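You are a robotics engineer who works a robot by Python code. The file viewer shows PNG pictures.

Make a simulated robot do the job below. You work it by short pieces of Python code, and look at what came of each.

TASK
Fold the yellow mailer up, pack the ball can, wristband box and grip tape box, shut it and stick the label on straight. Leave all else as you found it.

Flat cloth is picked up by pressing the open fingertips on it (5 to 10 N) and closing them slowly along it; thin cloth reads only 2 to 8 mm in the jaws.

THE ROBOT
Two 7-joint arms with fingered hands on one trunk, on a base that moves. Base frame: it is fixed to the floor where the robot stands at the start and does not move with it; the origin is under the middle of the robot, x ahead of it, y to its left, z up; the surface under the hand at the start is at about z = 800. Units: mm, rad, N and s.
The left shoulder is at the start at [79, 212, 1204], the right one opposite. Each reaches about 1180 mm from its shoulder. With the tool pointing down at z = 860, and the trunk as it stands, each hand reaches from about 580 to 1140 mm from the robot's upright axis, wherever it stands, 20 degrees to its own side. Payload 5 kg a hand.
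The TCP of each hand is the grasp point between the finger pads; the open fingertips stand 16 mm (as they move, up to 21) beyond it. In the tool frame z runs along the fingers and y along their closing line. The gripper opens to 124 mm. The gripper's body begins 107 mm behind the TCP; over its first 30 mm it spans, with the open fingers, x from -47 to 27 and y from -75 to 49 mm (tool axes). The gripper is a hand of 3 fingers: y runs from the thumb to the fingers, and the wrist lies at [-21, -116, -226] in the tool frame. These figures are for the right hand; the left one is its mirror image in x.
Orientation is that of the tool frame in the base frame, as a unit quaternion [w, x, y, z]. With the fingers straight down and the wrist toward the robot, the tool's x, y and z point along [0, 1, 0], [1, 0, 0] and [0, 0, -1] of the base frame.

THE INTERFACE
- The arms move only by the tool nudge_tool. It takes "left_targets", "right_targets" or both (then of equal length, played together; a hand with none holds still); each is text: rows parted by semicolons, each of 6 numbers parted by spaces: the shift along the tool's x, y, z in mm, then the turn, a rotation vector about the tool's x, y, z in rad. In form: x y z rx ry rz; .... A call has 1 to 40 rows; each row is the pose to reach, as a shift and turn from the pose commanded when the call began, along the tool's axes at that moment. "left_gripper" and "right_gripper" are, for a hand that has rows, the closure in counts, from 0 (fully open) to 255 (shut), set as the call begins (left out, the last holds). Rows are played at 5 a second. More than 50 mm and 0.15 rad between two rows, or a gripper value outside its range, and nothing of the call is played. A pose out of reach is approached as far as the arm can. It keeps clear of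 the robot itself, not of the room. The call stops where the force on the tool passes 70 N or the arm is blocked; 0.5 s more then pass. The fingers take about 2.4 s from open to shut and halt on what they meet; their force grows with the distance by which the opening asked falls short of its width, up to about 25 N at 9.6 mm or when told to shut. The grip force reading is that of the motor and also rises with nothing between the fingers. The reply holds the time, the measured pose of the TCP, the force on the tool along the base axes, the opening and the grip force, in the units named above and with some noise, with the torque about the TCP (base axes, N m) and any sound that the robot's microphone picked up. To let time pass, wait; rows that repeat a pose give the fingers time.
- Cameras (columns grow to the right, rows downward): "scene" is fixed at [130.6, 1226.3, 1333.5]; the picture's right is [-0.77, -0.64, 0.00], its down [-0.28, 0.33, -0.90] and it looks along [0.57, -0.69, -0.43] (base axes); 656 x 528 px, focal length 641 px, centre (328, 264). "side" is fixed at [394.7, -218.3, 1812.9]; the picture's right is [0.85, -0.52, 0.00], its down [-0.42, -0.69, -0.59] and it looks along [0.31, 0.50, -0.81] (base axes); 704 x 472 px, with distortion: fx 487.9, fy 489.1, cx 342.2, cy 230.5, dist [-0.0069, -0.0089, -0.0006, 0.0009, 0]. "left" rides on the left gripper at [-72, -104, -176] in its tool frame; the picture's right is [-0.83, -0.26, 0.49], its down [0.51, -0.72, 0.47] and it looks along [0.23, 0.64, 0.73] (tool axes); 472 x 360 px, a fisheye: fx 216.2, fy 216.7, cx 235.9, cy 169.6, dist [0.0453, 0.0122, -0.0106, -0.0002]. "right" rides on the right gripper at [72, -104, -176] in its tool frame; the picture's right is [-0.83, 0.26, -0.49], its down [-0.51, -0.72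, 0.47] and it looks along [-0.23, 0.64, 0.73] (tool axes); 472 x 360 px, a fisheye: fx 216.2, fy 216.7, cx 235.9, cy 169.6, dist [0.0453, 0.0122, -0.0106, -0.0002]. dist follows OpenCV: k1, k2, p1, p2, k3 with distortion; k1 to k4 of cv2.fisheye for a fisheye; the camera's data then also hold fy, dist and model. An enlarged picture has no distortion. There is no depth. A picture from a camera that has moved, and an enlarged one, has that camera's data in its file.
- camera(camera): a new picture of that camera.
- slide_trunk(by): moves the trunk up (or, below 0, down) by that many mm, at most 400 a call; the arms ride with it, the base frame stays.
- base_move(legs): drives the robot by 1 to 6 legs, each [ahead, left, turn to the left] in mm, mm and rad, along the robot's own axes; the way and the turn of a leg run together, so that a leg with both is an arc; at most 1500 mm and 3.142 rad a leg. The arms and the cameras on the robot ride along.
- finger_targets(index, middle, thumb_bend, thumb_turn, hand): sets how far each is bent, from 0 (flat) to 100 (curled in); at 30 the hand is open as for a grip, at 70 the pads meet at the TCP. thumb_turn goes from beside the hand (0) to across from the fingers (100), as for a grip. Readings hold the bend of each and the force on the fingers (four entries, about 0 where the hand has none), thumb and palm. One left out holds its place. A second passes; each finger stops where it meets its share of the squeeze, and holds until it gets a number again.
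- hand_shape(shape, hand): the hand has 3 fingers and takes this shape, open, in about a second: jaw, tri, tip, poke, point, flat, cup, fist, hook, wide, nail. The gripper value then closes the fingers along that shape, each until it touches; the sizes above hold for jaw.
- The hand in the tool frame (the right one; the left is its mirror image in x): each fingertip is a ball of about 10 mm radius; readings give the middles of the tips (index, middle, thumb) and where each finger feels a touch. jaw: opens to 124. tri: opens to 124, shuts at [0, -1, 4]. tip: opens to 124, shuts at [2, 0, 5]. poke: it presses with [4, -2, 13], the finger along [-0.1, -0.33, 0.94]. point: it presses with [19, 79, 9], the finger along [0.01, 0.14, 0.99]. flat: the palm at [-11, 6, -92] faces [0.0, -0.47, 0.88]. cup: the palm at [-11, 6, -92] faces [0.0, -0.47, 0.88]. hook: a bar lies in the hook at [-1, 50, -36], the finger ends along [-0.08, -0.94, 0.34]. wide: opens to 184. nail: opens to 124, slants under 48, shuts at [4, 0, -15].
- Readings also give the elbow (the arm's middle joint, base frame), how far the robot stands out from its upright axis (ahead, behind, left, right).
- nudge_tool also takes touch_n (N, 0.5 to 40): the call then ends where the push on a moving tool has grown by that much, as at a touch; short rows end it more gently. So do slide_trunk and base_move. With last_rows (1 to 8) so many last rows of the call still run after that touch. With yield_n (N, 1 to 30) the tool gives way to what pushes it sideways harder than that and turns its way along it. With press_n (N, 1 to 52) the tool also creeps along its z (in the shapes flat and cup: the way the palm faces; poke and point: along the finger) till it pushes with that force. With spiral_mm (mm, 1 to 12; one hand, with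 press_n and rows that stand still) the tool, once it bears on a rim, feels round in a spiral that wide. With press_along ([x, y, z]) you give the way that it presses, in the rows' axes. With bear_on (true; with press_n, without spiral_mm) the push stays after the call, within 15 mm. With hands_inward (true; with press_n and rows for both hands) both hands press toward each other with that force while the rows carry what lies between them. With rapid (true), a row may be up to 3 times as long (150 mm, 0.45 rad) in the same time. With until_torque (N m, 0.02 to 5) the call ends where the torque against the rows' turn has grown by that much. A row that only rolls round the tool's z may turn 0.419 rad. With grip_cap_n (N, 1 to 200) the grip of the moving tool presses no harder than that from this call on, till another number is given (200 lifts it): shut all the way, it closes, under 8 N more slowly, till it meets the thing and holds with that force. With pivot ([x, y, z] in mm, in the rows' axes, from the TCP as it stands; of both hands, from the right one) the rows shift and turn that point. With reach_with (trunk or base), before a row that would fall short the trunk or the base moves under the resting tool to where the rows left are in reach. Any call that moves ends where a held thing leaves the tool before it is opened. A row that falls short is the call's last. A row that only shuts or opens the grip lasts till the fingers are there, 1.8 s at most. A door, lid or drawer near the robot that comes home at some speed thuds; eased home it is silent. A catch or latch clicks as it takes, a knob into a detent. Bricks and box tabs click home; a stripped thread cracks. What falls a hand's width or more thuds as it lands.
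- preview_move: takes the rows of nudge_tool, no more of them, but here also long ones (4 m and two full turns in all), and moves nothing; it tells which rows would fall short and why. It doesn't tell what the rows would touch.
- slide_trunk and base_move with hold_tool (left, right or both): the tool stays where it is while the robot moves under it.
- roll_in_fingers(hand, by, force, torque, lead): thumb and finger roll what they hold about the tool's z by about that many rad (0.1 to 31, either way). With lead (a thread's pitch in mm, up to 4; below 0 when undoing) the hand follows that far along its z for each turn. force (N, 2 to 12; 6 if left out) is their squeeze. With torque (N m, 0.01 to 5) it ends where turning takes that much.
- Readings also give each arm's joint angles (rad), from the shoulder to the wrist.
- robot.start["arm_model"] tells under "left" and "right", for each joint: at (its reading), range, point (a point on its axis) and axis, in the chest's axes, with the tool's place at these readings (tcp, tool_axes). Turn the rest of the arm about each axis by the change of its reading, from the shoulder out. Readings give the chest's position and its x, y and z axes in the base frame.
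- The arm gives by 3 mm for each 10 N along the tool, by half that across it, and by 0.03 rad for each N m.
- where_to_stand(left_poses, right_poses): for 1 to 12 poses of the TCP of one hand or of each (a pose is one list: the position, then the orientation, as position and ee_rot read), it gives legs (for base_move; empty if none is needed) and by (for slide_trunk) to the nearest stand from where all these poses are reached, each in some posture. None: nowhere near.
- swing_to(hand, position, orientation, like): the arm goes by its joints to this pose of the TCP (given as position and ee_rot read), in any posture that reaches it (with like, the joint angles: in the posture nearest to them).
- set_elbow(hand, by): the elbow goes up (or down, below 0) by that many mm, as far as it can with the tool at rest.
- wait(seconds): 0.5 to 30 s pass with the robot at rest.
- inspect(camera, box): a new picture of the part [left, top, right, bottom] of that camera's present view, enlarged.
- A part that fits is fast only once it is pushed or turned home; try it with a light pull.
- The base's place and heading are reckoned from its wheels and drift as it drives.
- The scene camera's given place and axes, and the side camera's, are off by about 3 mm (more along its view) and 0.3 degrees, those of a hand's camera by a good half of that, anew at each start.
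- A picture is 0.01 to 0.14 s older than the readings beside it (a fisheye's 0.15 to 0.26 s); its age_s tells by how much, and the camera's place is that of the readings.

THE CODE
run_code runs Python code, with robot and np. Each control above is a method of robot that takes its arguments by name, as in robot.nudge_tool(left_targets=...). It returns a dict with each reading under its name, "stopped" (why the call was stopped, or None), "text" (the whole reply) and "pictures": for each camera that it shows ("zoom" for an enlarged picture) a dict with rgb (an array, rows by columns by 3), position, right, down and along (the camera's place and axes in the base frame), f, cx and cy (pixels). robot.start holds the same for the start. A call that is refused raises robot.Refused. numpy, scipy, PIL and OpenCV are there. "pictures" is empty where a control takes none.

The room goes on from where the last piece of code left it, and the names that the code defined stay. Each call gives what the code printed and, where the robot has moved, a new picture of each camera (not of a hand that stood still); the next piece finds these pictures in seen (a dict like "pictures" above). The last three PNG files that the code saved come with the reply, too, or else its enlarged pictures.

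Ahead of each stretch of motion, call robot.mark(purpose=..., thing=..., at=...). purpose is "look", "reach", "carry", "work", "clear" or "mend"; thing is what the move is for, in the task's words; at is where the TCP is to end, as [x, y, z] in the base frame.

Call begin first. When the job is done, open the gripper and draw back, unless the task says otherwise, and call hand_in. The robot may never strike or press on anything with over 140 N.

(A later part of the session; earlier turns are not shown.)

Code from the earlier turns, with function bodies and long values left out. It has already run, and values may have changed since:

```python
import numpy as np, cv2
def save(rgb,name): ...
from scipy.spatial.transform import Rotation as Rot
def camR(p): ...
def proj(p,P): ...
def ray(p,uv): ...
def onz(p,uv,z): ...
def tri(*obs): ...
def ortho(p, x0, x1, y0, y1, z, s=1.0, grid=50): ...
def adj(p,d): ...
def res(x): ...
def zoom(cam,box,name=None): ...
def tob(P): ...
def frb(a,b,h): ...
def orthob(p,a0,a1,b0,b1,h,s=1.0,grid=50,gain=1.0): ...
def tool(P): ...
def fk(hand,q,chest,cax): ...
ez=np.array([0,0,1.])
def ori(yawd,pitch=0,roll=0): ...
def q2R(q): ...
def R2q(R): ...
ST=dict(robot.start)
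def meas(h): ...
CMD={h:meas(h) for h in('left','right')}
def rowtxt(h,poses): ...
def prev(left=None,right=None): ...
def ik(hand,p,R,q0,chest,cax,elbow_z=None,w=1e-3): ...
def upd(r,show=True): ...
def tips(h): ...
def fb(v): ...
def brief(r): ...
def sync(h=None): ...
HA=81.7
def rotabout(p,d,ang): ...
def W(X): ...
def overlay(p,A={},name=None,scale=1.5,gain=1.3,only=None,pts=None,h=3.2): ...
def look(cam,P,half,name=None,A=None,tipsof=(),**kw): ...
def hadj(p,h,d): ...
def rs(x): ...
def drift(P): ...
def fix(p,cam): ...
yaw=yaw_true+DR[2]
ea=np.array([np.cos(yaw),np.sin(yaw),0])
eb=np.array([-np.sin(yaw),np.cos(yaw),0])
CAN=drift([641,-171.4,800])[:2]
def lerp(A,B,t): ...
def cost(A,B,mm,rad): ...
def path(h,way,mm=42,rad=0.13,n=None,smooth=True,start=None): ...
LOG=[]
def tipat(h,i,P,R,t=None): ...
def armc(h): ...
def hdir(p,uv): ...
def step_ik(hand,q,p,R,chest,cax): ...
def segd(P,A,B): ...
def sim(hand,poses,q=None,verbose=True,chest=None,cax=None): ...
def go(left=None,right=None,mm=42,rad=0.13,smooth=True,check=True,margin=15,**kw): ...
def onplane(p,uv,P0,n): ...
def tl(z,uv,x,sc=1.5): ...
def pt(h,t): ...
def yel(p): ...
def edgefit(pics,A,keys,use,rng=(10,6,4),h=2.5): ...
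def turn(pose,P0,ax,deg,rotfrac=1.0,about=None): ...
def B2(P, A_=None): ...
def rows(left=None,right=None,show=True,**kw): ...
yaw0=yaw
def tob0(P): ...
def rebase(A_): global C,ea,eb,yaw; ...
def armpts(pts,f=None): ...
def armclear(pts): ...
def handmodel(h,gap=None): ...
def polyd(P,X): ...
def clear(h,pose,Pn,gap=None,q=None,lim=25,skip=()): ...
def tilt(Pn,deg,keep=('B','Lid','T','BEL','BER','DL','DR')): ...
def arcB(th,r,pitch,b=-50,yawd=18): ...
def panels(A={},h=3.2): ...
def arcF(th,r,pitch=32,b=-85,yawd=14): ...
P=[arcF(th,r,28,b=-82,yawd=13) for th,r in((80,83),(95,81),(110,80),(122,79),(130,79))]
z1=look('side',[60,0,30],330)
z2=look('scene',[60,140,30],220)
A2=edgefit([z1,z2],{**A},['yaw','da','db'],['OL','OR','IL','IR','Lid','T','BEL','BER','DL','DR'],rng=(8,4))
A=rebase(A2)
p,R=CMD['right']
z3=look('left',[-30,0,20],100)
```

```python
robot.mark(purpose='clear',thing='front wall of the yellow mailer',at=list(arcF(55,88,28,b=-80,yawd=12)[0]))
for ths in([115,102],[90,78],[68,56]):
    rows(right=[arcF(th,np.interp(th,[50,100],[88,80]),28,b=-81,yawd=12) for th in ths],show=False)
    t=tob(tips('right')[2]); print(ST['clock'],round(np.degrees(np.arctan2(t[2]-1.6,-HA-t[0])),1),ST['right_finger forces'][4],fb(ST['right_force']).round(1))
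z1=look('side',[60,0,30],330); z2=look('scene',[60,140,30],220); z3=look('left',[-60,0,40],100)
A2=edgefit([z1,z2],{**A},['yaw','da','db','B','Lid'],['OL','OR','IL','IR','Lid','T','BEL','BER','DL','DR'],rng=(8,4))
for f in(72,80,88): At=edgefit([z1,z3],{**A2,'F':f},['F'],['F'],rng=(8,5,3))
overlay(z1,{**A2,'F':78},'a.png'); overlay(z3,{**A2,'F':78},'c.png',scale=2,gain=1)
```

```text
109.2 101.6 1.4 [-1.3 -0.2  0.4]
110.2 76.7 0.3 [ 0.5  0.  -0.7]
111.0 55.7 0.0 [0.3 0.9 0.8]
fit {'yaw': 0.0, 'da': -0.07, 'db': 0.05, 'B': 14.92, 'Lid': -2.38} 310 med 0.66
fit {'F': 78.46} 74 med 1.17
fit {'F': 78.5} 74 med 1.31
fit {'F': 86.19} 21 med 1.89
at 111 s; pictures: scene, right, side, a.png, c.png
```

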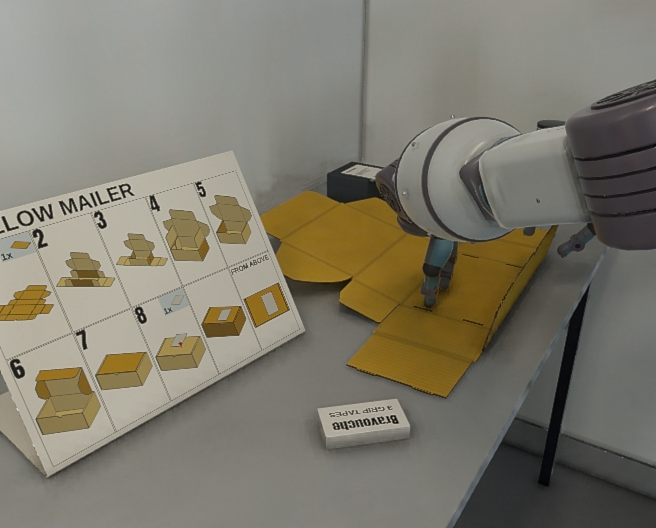

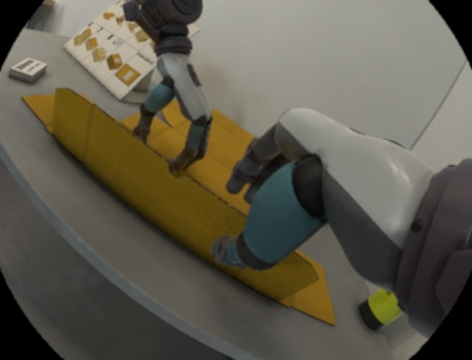

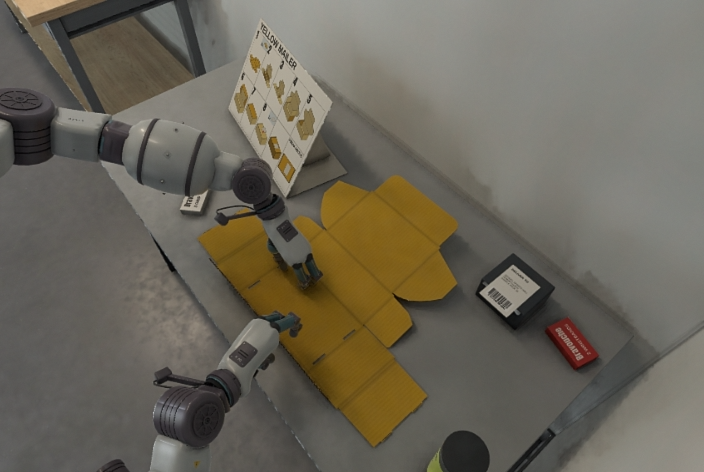

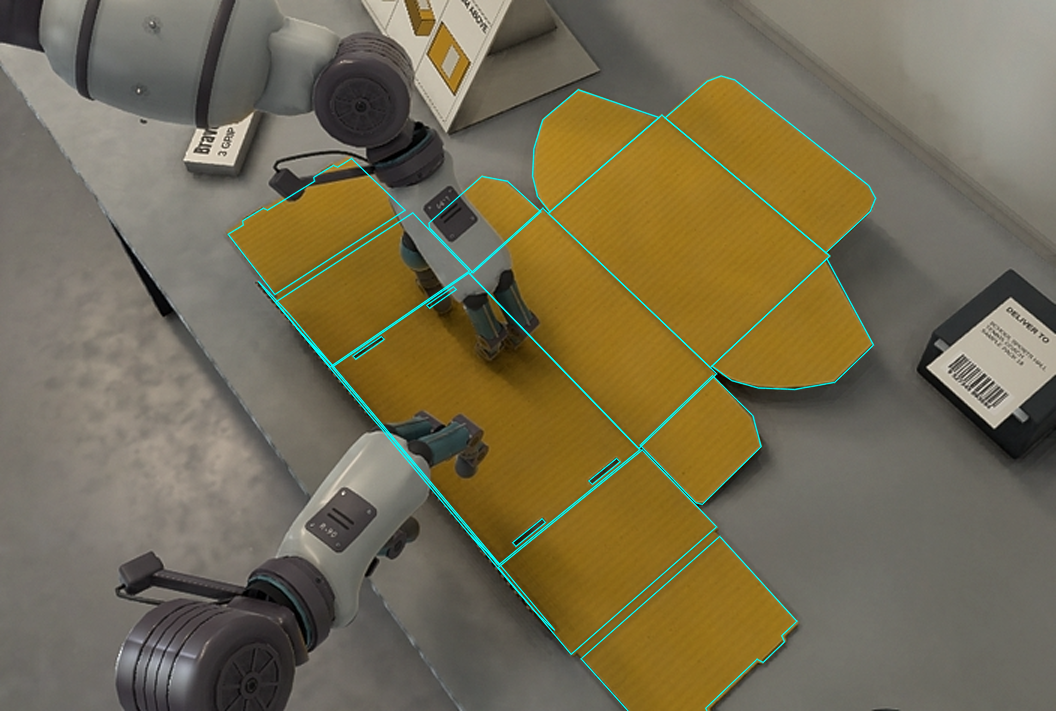

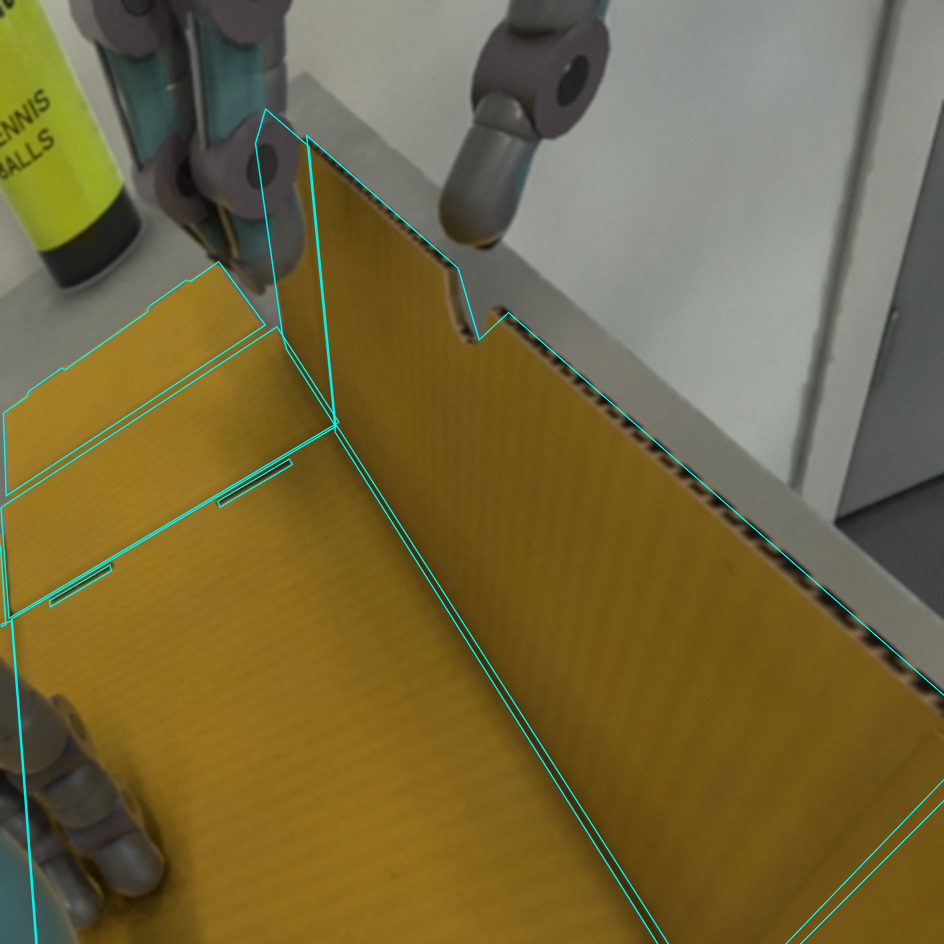

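```python
A={**A2,'F':78.}; A=rebase(A)
print('can',tob(np.r_[CAN,800]).round(0),'yaw vs robot',np.degrees(yaw-yaw0))
for yw,a,b in[(-30,10,285),(-45,10,282),(-60,10,280),(-75,10,280)]:
    pose=(frb(a,b,19),ori(yw)); P=path('left',[pose]); q,w=sim('left',P)
    for Bf in(60,100,135): print('  ',Bf,clear('left',pose,panels({**A,'B':Bf,'Lid':12},1.6),q=q,skip=('base','OL','IL'),gap=75,lim=35))
FT=np.array([8.,34,5])
def lidpt(Bf,Lf,af,b,back):
    T=rotabout([HA,0,1.6],[0,-1,0],Bf)@rotabout([181,0,1.6],[0,-1,0],Lf); return (T@np.array([af,b,1.6-back,1]))[:3]
def lidpose(Bf,Lf,af,pitch,back=11,yawd=14): return tipat('right',0,lidpt(Bf,Lf,af,-143,back),ori(yawd,pitch),FT)
keys=[(15,-2,316,-22),(30,2,310,-20),(56,10,306,-12),(90,10,304,5),(135,10,304,28)]
appr=[(frb(-110,-100,150),ori(12,20)),(frb(200,-160,130),ori(14,-5)),lidpose(15,-2,352,-22,back=-25),lidpose(15,-2,345,-22,back=18)]
P=path('right',appr+[lidpose(*k) for k in keys]); q,w=sim('right',P); print(len(P),prev(right=path('right',appr))['text'])
qq=np.array(ST['right_joint angles']); st0=CMD['right']
qq,_=sim('right',path('right',appr),qq); st0=appr[-1]
for k in keys:
    pose=lidpose(*k); qq,_=sim('right',path('right',[pose],start=st0),qq); st0=pose
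    print('   ',k,clear('right',pose,panels({**A,'B':k[0],'Lid':k[1],'DR':k[1]*.5},1.6),q=qq,lim=15))
```

```text
can [ -12. -458.    0.] yaw vs robot -4.75
left q [ 1.39  1.09 -1.68  1.78  1.06 -0.51  0.3 ] err 0.1 elbow [-409.  585.  439.] wrist [-80. 361. 245.] {'can': 564, 'tab': 158, 'wall': 482, 'board': 192}
   60 {}
   100 {}
   135 {'BEL:index': 35}
left q [ 1.42  1.07 -1.7   1.7   1.51 -0.5  -0.32] err 0.0 elbow [-398.  580.  442.] wrist [-57. 379. 245.] {'can': 572, 'tab': 158, 'wall': 483, 'board': 190}
   60 {}
   100 {'BEL:middle': 28}
   135 {'BEL:middle': 34, 'BEL:index': 23}
left q [ 1.38  1.03 -1.61  1.62  1.81 -0.64 -0.82] err 0.0 elbow [-390.  572.  428.] wrist [-29. 391. 245.] {'can': 572, 'tab': 158, 'wall': 477, 'board': 186}
   60 {}
   100 {'BEL:middle': 16}
   135 {'BEL:middle': 18, 'BEL:index': 17}
left q [ 1.35  0.99 -1.55  1.53  1.96 -0.82 -1.17] err 0.0 elbow [-374.  560.  416.] wrist [  1. 397. 245.] {'can': 572, 'tab': 158, 'wall': 472, 'board': 180}
   60 {}
   100 {'BEL:middle': 19}
   135 {'BEL:middle': 6, 'BEL:index': 19}
right q [-0.05  0.46 -0.26  2.48 -0.09 -0.97  0.47] err 0.2 elbow [-641. -475.  124.] wrist [-309. -230.  285.] {'can': 86, 'tab': 147, 'wall': 24, 'board': 384}
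25 every row is in reach
right fingertips at the last pose, as now bent (base frame): [[938.0, 205.0, 849.0], [948.0, 182.0, 849.0], [883.0, 170.0, 875.0]]
right q [ 1.28  0.13 -0.43  0.64  0.44 -1.35 -0.01] err 0.3 elbow [-136. -273.  331.] wrist [ 298. -184.  317.] {'can': 86, 'tab': 148, 'wall': 76, 'board': 382}
right q [ 1.18  0.17 -0.43  0.86  0.44 -1.44  0.05] err 0.0 elbow [-160. -295.  291.] wrist [ 268. -184.  317.] {'can': 124, 'tab': 221, 'wall': 223, 'board': 384}
    (15, -2, 316, -22) {'Lid:index': 6, 'T:index': 11, 'DR:middle': 0, 'DR:index': -12}
right q [ 1.12  0.23 -0.41  1.13  0.45 -1.59  0.11] err 0.0 elbow [-177. -323.  270.] wrist [ 230. -186.  378.] {'can': 111, 'tab': 208, 'wall': 195, 'board': 393}
    (30, 2, 310, -20) {'Lid:index': 4, 'T:index': 9, 'DR:middle': 2, 'DR:index': -10}
right q [ 0.96  0.32 -0.36  1.63  0.46 -1.76  0.24] err 0.2 elbow [-228. -371.  223.] wrist [ 110. -195.  450.] {'can': 104, 'tab': 167, 'wall': 145, 'board': 417}
    (56, 10, 306, -12) {'Lid:index': 7, 'T:index': 7, 'T:palmA': 12, 'DR:middle': 8, 'DR:index': -2}
right q [ 0.65  0.41 -0.29  2.17  0.37 -1.67  0.36] err 0.0 elbow [-346. -426.  153.] wrist [ -86. -212.  441.] {'can': 112, 'tab': 152, 'wall': 84, 'board': 479}
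    (90, 10, 304, 5) {'Lid:index': 14, 'DR:middle': 9, 'DR:index': 1}
right q [-0.05  0.46 -0.26  2.48 -0.09 -0.97  0.46] err 0.1 elbow [-641. -475.  124.] wrist [-309. -230.  285.] {'can': 171, 'tab': 195, 'wall': 24, 'board': 583}
    (135, 10, 304, 28) {'DR:middle': 7, 'DR:index': 1}
at 111 s; pictures: scene, side
```

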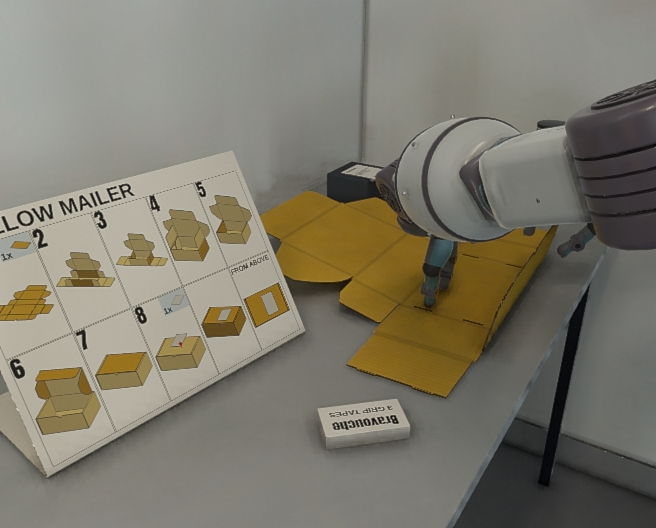

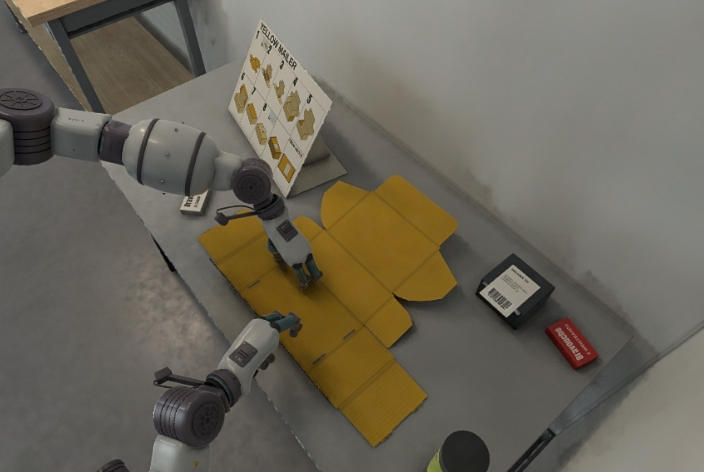

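```python
robot.mark(purpose='reach',thing='lid and back wall of the yellow mailer',at=list(lidpose(15,-2,345,-22,back=18)[0]))
sync(); pl,Rl=CMD['left']
appr=[(frb(-108,-85,150),ori(12,22)),(frb(200,-155,135),ori(14,-5)),lidpose(15,-2,350,-22,back=-28)]
go(left=[(pl+32*ez,Rl),(frb(15,230,52),ori(-55)),(frb(12,282,42),ori(-40))],right=appr,left_gripper=150)
sync('left'); p,R=CMD['left']; dz=tob(p)[2]-19
robot.mark(purpose='work',thing='hold the yellow mailer down',at=list(p-dz*ez))
rows(left=path('left',[(p-dz*ez,R)],mm=5),press_n=32,bear_on=True)
print(ST['left_touch'],armclear(armc('right')))
z1=look('side',[60,0,30],330); z2=look('scene',[60,140,30],220)
A2=edgefit([z1,z2],{**A},['yaw','da','db','B','Lid'],['OL','OR','IL','IR','Lid','T','BEL','BER','DL','DR'],rng=(8,4))
look('right',[320,-140,60],60,'a.png',A2,gain=1.3)
```

```text
t 114.7 stopped: None ["left joints allow a turn about the tool's z of: [2.967, 0.0]", "right joints allow a turn about the tool's z of: [1.047, -0.524]", 'stops so far: 1']
  l tcp [ 12.4 286.   32.6] F [-0.3 -0.  -0.2] gap 75.1 ff [0.1, 0.1, 0.0, 0.0, 0.1, 0.0] elb [-406.  582.  443.] 
     tips [[43.9, 248.0, 27.5], [57.3, 266.8, 26.8], [-25.1, 317.4, 29.5]]
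  r tcp [ 309.6 -159.1  109.4] F [-1.  -0.  -0.3] gap 46.4 ff [0.0, 0.0, 0.0, 0.1, 0.1, 0.0] elb [-138. -280.  328.] 
     tips [[336.5, -143.7, 91.8], [342.4, -167.8, 92.4], [277.2, -167.3, 118.1]]
t 115.8 stopped: None ["left joints allow a turn about the tool's z of: [0.0, 0.0]", 'stops so far: 1']
  l tcp [ 15.3 283.8  17.1] F [-3.9  2.  28.7] gap 73.6 ff [25.5, 0.1, 0.0, 0.0, 2.9, 0.0] elb [-401.  585.  435.] 
     tips [[44.8, 248.4, 13.4], [60.2, 264.4, 12.9], [-21.0, 316.6, 12.7]]
  r tcp [ 307.6 -159.9  107. ] F [-0.2  0.3 -0.5] gap 46.4 ff [0.0, 0.1, 0.0, 0.0, 0.0, 0.1] elb [-138. -280.  328.] 
     tips [[334.4, -144.5, 89.3], [340.3, -168.6, 89.9], [275.1, -168.0, 115.8]]
[[-14.4, 48.3, 14.3], None, [-4.0, -55.3, 15.3]] {'can': 148, 'tab': 263, 'wall': 204, 'board': 391}
fit {'yaw': 0.6, 'da': 3.43, 'db': 9.37, 'B': 18.09, 'Lid': -8.96} 65 med 1.04
at 116 s; pictures: scene, right, left, side, a.png
```

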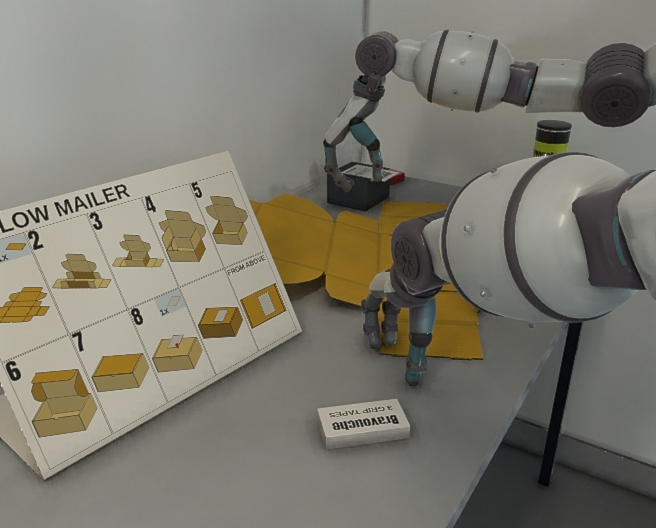

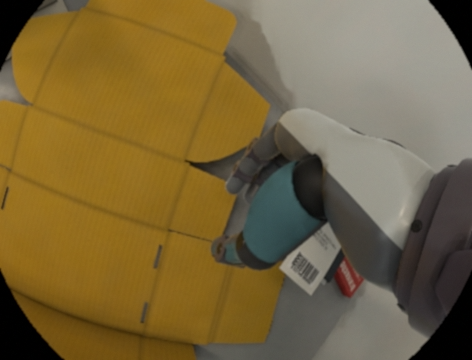

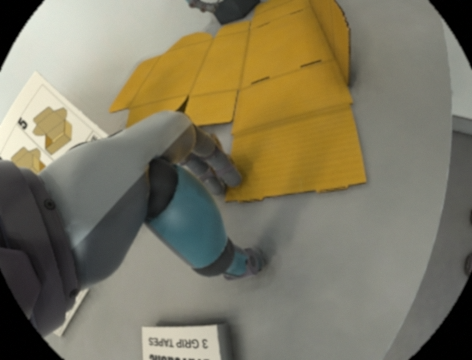

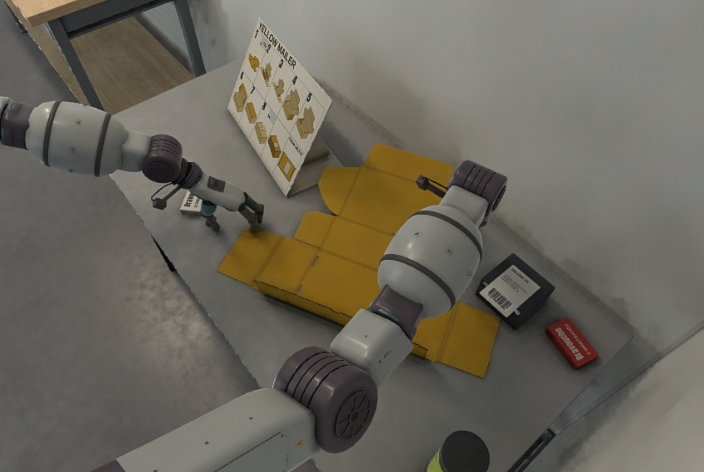

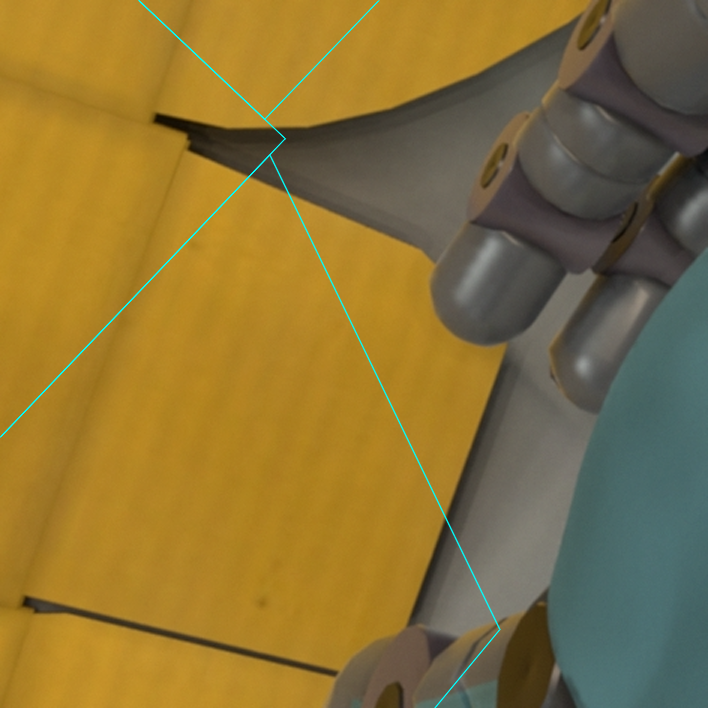

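```python
sd=fix(seen['side'],'side'); sc=fix(seen['scene'],'scene')
p1=tob(onz(sd,(218,269),803)); p2=tob(onz(sd,(486,378),803)); print(p1,p2)
d=p1-p2; yw=np.degrees(np.arctan2(d[1],d[0]))-90; m=(p1+p2)/2; c,s=np.cos(np.radians(yw)),np.sin(np.radians(yw))
A2={**A,'yaw':yw,'da':m[0]+76*c,'db':m[1]+76*s}; print(A2)
z1=look('side',[A2['da']+60,A2['db'],30],360); z2=look('scene',[A2['da']+60,A2['db']+100,30],240)
A2=edgefit([z1,z2],A2,['yaw','da','db','B','Lid'],['OL','OR','IL','IR','Lid','T','BEL','BER','DL','DR'],rng=(12,8,4))
overlay(z1,A2,'a.png'); overlay(z2,A2,'b.png')
print('board',tob0(tri((sd,(333,101)),(sc,(228,152)))[0]).round(0),tob0(onz(sc,(301,333),800)).round(0),tob0(onz(sc,(44,479),800)).round(0))
# replay of the path against the panels
st0=(frb(-103,-74,97),ori(12,28)); P=path('right',appr,start=st0,n=14)
for i in range(4):
    for t in(.0,.5): 
        ps=lerp(([st0]+P)[i],P[i],t); print(i,t,tob(ps[0]).round(0),clear('right',ps,panels(A,1.6),lim=15))
zoom('side',[270,110,400,220],'c.png')
```

```text
[-84.69283898 215.57529482   3.        ] [ 196.48370284 -383.57288742    3.        ]
{'yaw': np.float64(25.1403753070299), 'da': np.float64(124.69592521440411), 'db': np.float64(-51.71114968708366), 'B': 14.92, 'Lid': -2.38, 'F': 78.0}
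fit {'yaw': 25.5, 'da': 119.35, 'db': -50.78, 'B': 16.06, 'Lid': -1.7} 272 med 0.68
board [314. 253. 265.] [173. 289.   0.] [290. 692.   0.]
0 0.0 [-103.  -74.   97.] {}
0 0.5 [-104.  -77.  113.] {}
1 0.0 [-105.  -81.  130.] {}
1 0.5 [-94. -86. 138.] {}
2 0.0 [-83. -90. 147.] {}
2 0.5 [-66. -94. 147.] {}
3 0.0 [-50. -98. 147.] {}
3 0.5 [ -34. -102.  146.] {}
at 116 s; pictures: a.png, b.png, c.png
```

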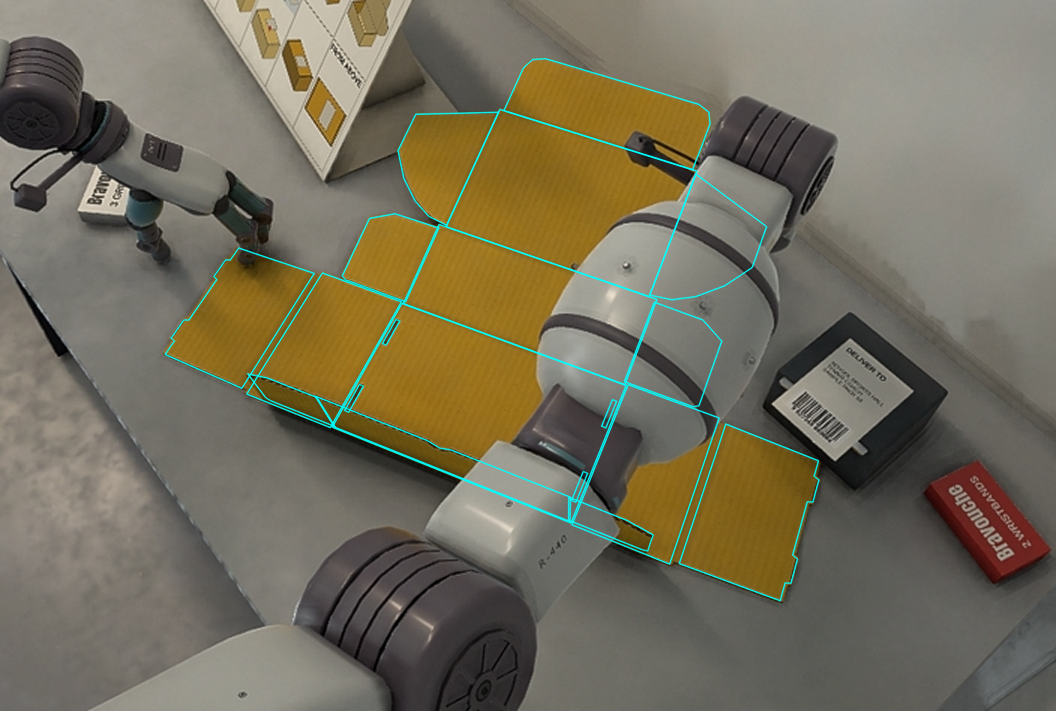

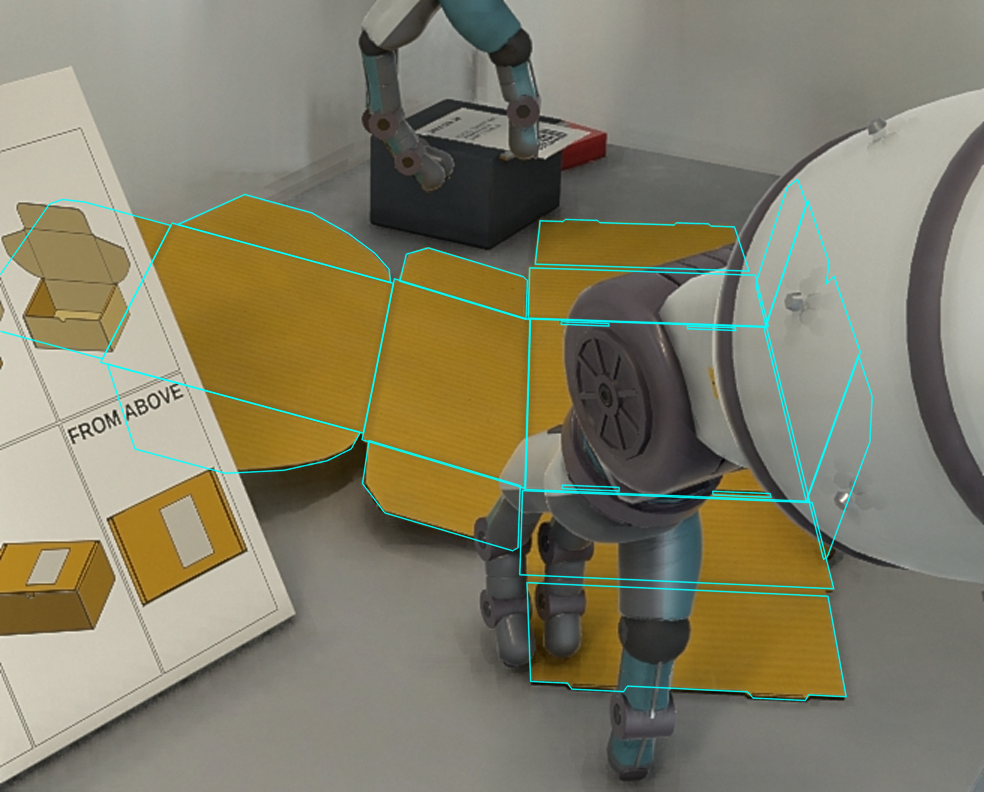

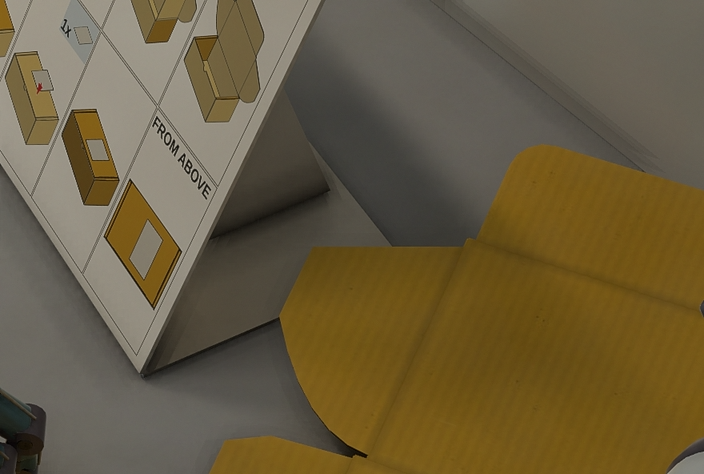

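```python
def pathclear(h,P,Pn,gap=None,lim=20,skip=(),start=None,arm=True):
    worst={}; q=np.array(ST[h+'_joint angles']); pts=[start or CMD[h]]+list(P)
    for i in range(1,len(pts)):
        if arm: q=step_ik(h,q,*pts[i],ST['chest position'],ST['chest axes'])[0]
        for t in(.5,1):
            for k,v in clear(h,lerp(pts[i-1],pts[i],t),Pn,gap,q if(t==1 and arm) else None,lim,skip).items():
                if v<worst.get(k,(99,))[0]: worst[k]=(v,i)
    return worst
Acur=dict(A2)
g=B2([-97.5,-70,76],Acur); Rg=ori(Acur['yaw'],12); print(g)
robot.mark(purpose='mend',thing='slide the yellow mailer back',at=list(W(g)))
sync(); pl,Rl=CMD['left']
up=Rg@np.array([0,0,-1.])
wayR=[(CMD['right'][0]+50*ez-20*ea,CMD['right'][1]),(W(g)+95*up+15*ez+30*ea,ori(Acur['yaw'],6)),(W(g)+70*up,Rg)]
P=path('right',wayR,mm=35); print(pathclear('right',P,panels(Acur,1.6),lim=45))
go(left=[(pl+36*ez,Rl)],right=wayR,mm=35,show=False)
go(right=[(W(g),Rg)],mm=22)
look('left',g,70,'a.png',Acur,gain=1.1)
```

```text
[  61.48371155 -155.93580184   76.        ]
{'F:thumb': (44, 9), 'F:middle': (44, 9), 'F:index': (44, 9)}
t 119.5 stopped: None ["right joints allow a turn about the tool's z of: [2.443, -3.665]", 'stops so far: 1']
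  l tcp [ 14.6 284.8  40.5] F [ 0.4  0.  -0.6] gap 75.3 ff [0.0, 0.0, 0.0, 0.1, 0.1, 0.0] elb [-406.  585.  447.] 
     tips [[45.2, 247.2, 34.9], [59.4, 265.6, 34.8], [-22.8, 316.9, 38.0]]
  r tcp [  61.5 -153.7   78.1] F [1.2 1.4 3.2] gap 49.4 ff [2.9, 2.0, 0.0, 0.1, 0.0, 0.0] elb [-444. -428.  115.] 
     tips [[90.0, -130.8, 81.6], [97.9, -153.5, 81.4], [32.3, -167.9, 66.1]]
at 120 s; pictures: scene, right, left, side, a.png
```

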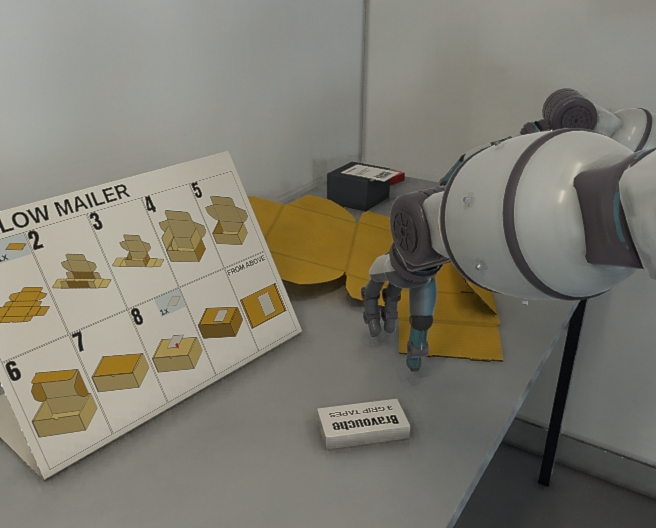

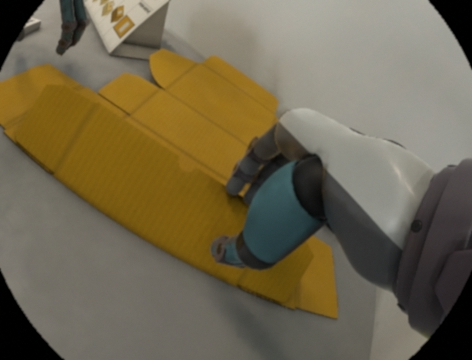

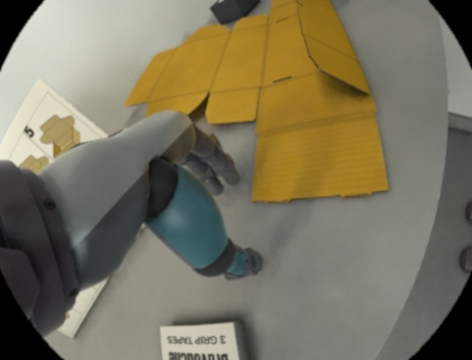

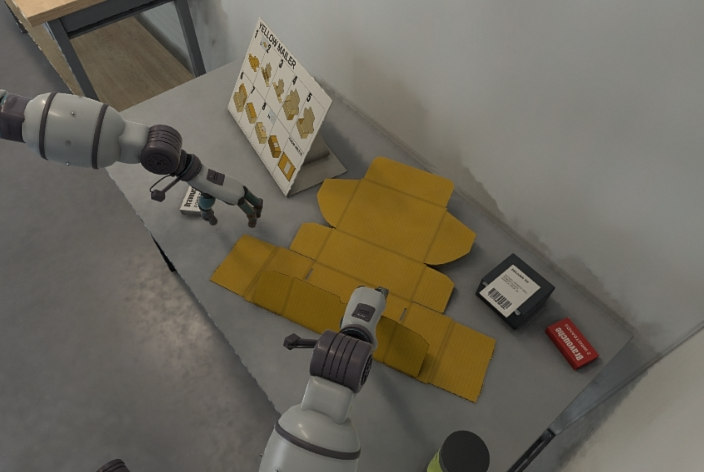

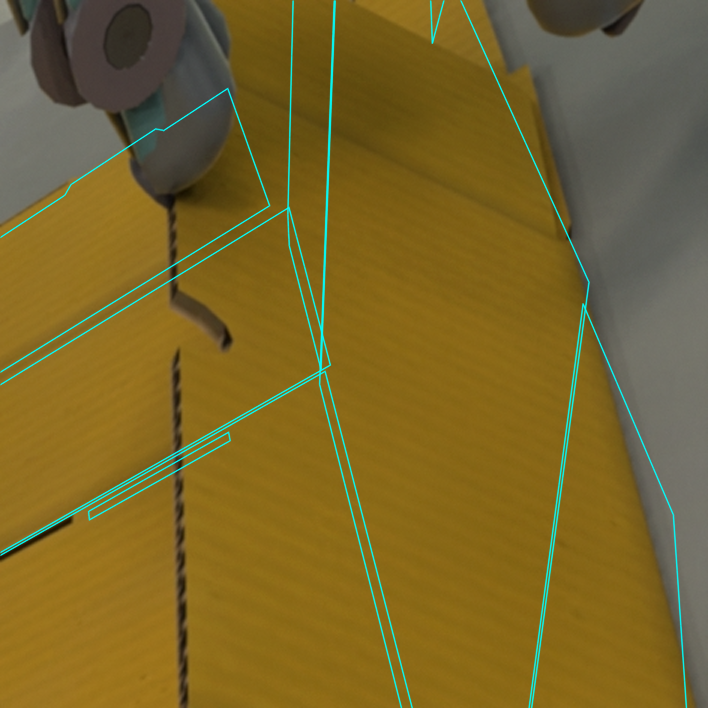

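```python
print(LOG[-2]); print()
for p,R in P: print(tob(p).round(0))
z1=look('side',[120,-50,30],360); z2=look('scene',[120,50,30],240)
sd=fix(seen['side'],'side')
p1=tob(onz(sd,(210,279),803)); p2=tob(onz(sd,(477,402),803))
d=p1-p2; yw=np.degrees(np.arctan2(d[1],d[0]))-90; m=(p1+p2)/2; c,s=np.cos(np.radians(yw)),np.sin(np.radians(yw))
A2={**A,'yaw':yw,'da':m[0]+76*c,'db':m[1]+76*s,'F':130}
A2=edgefit([z1,z2],A2,['yaw','da','db','B','Lid'],['OL','OR','IL','IR','Lid','T','BEL','BER','DL','DR'],rng=(12,8,4))
overlay(z1,A2,'a.png')
```

```text
clock: 118.2
left_position: [544.7, 570.8, 841.0]
left_ee_rot: [-0.006, 0.869, 0.494, 0.002]
left_force: [0.6, 0.5, -0.1]
left_ft_torque: [-0.02, 0.05, 0.0]
left_finger_gap: 75.3
left_gripper_force: 0.2
left_shape: wide
left_bend: [45.0, 46.0, 46.0, 99.0]
left_finger forces: [0.0, 0.0, 0.0, 0.1, 0.0, 0.0]
left_fingertips: [[-9.0, 47.8, 5.1], [14.2, 46.7, 5.4], [0.3, -49.2, 2.9]]
left_joint angles: [1.422, 1.091, -1.656, 1.754, 1.354, -0.541, -0.108]
left_elbow: [78.9, 795.6, 1246.3]
right_position: [652.0, 136.0, 945.8]
right_ee_rot: [0.051, 0.459, 0.882, 0.092]
right_force: [0.1, 0.1, -0.5]
right_ft_torque: [0.03, -0.03, 0.02]
right_finger_gap: 46.4
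right_gripper_force: 0.1
right_shape: jaw
right_bend: [54.0, 54.0, 56.0, 100.0]
right_finger forces: [0.1, 0.1, 0.1, 0.0, 0.0, 0.0]
right_fingertips: [[8.6, 34.2, 5.1], [-16.2, 34.0, 4.7], [-0.2, -34.3, 4.5]]
right_joint angles: [0.457, 0.431, -0.229, 2.108, 0.457, -1.297, 0.11]
right_elbow: [233.8, -218.0, 927.5]
left joints allow a turn about the tool's z of: [2.967, -2.967]
right joints allow a turn about the tool's z of: [2.094, -3.84]
trunk travel left (down, up): [-530.0, 34.0]
robot x, y, heading: [-17.9, 133.2, 0.253]
stands out: [736.0, 260.0, 702.0, 489.0]
chest position: [-7.1, 137.9, 1351.6]
chest axes: [[0.9377, 0.2431, -0.2481], [-0.2509, 0.968, 0.0], [0.2402, 0.0622, 0.9687]]
stops so far: 1

[ 294. -160.  138.]
[ 268. -160.  157.]
[ 235. -161.  164.]
[ 201. -162.  168.]
[ 167. -162.  172.]
[ 134. -163.  176.]
[ 100. -164.  179.]
[  68. -164.  171.]
[  48. -162.  144.]
fit {'yaw': 22.93, 'da': 80.95, 'db': -69.49, 'B': 14.38, 'Lid': -1.28} 292 med 0.43
at 120 s; pictures: a.png
```

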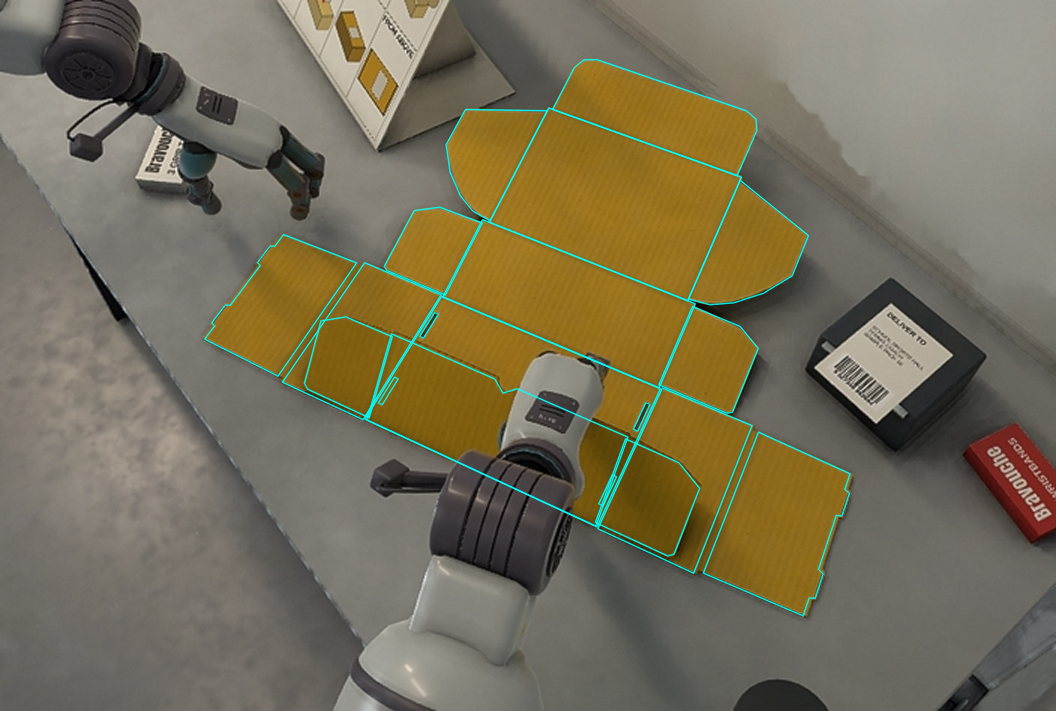

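```python
Acur=dict(A2); sync('right'); p,R=CMD['right']
ax=Rot.from_rotvec(ez*np.radians(Acur['yaw'])).as_matrix()@eb; hg=W(B2([-HA,0,1.6],Acur)); NTi=np.array([8.6,34,17.])
P=[turn((p,R),hg,ax,-d,rotfrac=0,about=NTi) for d in(8,18,28,36)]
P+=[(P[-1][0]+ez*k,R) for k in(12,28,45)]
rows(right=P)
z1=look('side',[80,-70,30],360); z2=look('scene',[80,30,30],240)
A2=edgefit([z1,z2],Acur,['yaw','da','db','B','Lid'],['OL','OR','IL','IR','Lid','T','BEL','BER','DL','DR'],rng=(12,8,4))
z3=look('left',B2([-80,60,50],A2),130); z4=look('side',B2([-80,120,50],A2),120)
overlay(z4,{**A2,'F':80},'a.png'); overlay(z3,{**A2,'F':80},'b.png',scale=2,gain=1)
```

```text
t 122.4 stopped: None ["right joints allow a turn about the tool's z of: [2.094, -3.84]", 'stops so far: 1']
  l tcp [ 15.  286.6  39.4] F [ 0.4 -0.1 -0.2] gap 75.3 ff [0.1, 0.1, 0.1, 0.0, 0.0, 0.0] elb [-405.  587.  444.] 
     tips [[45.7, 249.0, 33.8], [59.8, 267.4, 33.7], [-22.5, 318.6, 37.0]]
  r tcp [  15.3 -174.2  152.1] F [ 0.2 -0.1  0.1] gap 46.9 ff [0.0, 0.0, 0.0, 0.1, 0.0, 0.1] elb [-451. -457.  125.] 
     tips [[43.2, -152.9, 153.9], [53.3, -173.7, 154.5], [-13.9, -188.5, 140.4]]
fit {'yaw': 24.06, 'da': 78.79, 'db': -72.29, 'B': 15.54, 'Lid': -9.43} 122 med 1.28
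at 122 s; pictures: scene, right, side, a.png, b.png
```

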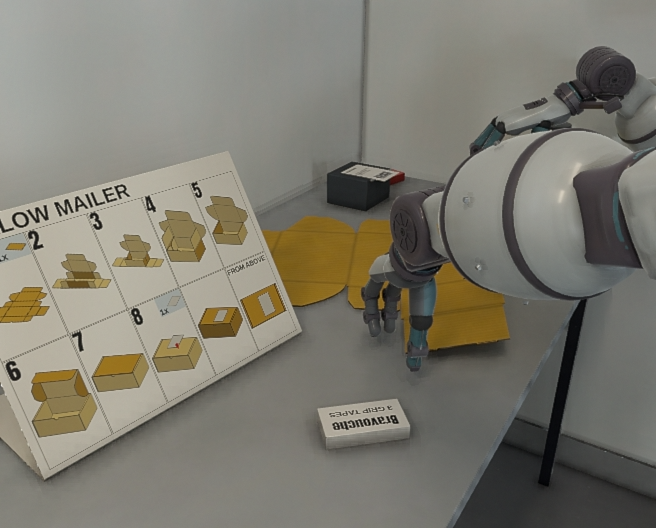

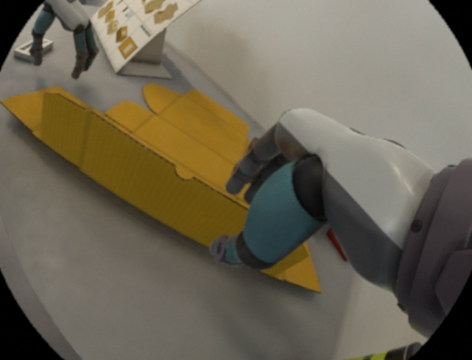

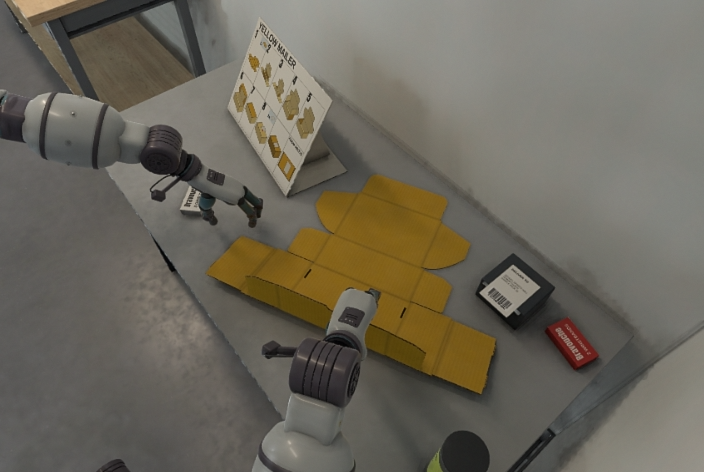

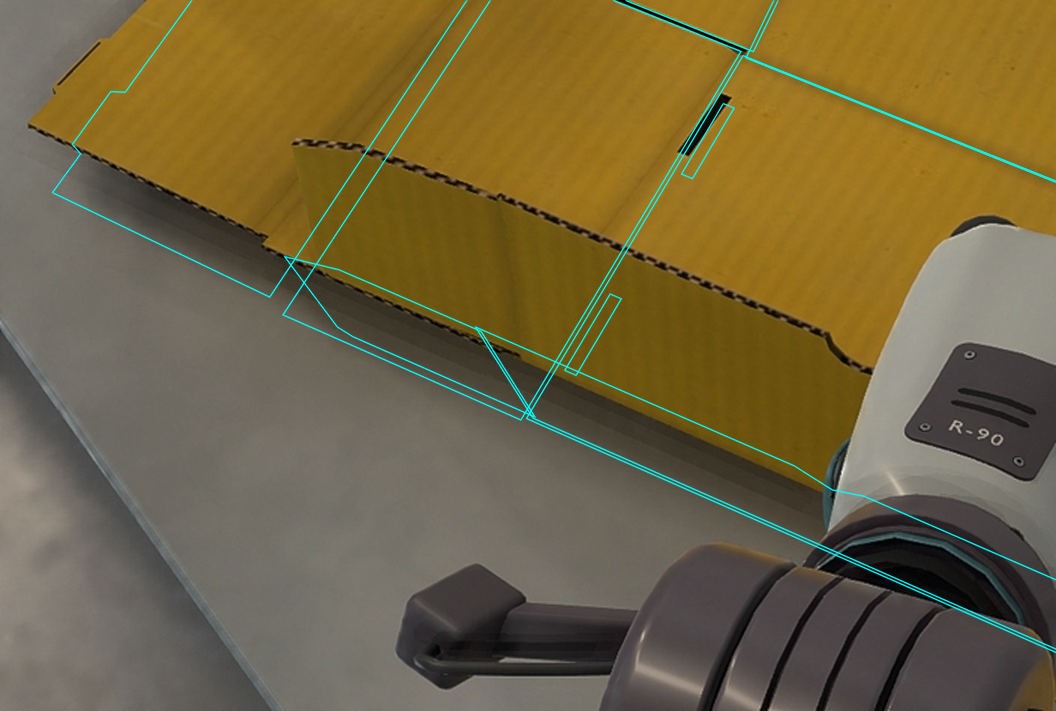

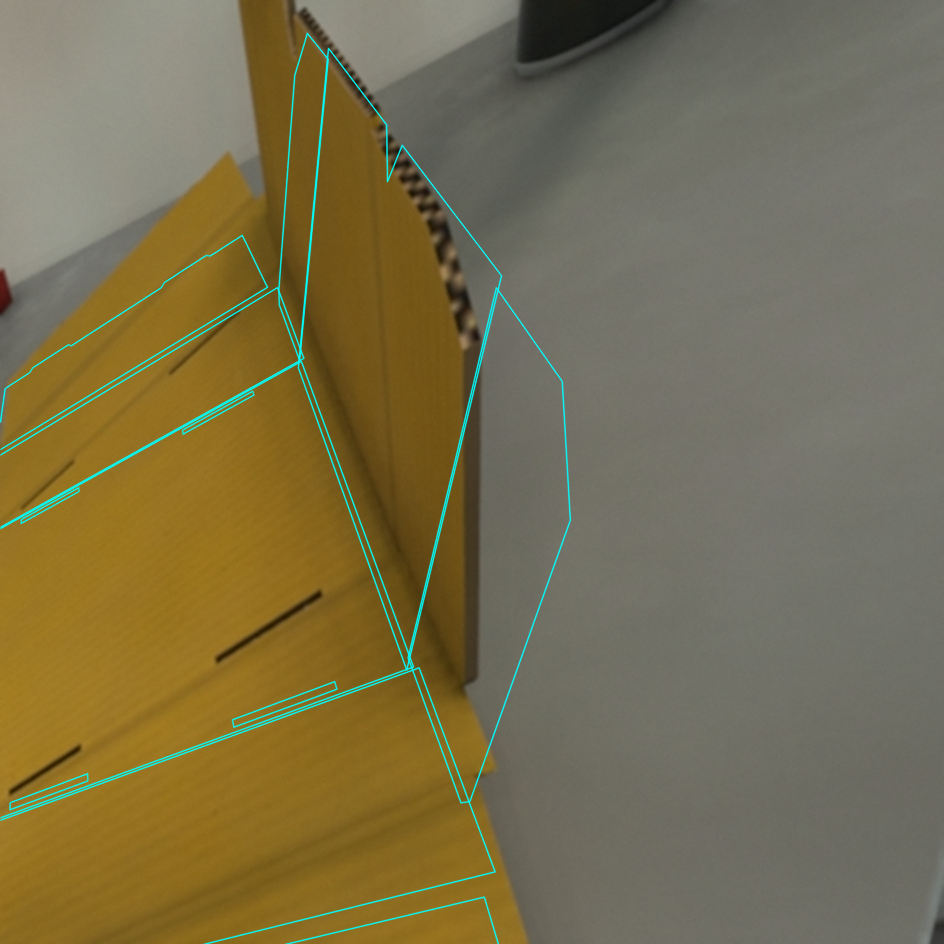

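```python
z1=look('side',[80,-70,30],360); z2=look('scene',[80,30,30],240)
A2=edgefit([z1,z2],{**Acur,'tilt':18,'B':18,'Lid':0,'F':78},['yaw','da','db','tilt','B'],['OL','OR','IL','IR','Lid','T','BEL','BER','DL','DR'],rng=(12,8,4))
A2=edgefit([z3,z1],A2,['F'],['F','FEL'],rng=(8,4))
overlay(z1,A2,'a.png'); overlay(z3,A2,'b.png',scale=2,gain=1)
print(panels(A2,1.6)['F'].round(0)); print(clear('right',meas('right'),panels(A2,1.6),lim=40))
look('right',tob(meas('right')[0]),70,'c.png',A2,gain=1.2)
```

```text
fit {'yaw': 23.93, 'da': 77.35, 'db': -71.49, 'tilt': 13.37, 'B': 13.64} 301 med 0.65
fit {'F': 79.03} 45 med 0.9
[[  58. -218.   39.]
 [  61. -216.  137.]
 [  15. -112.  137.]
 [  10. -101.  127.]
 [   6.  -90.  137.]
 [ -40.   14.  137.]
 [ -44.   12.   39.]]
{'F:middle': 9, 'F:index': 9, 'FER:middle': 35}
at 122 s; pictures: a.png, b.png, c.png
```

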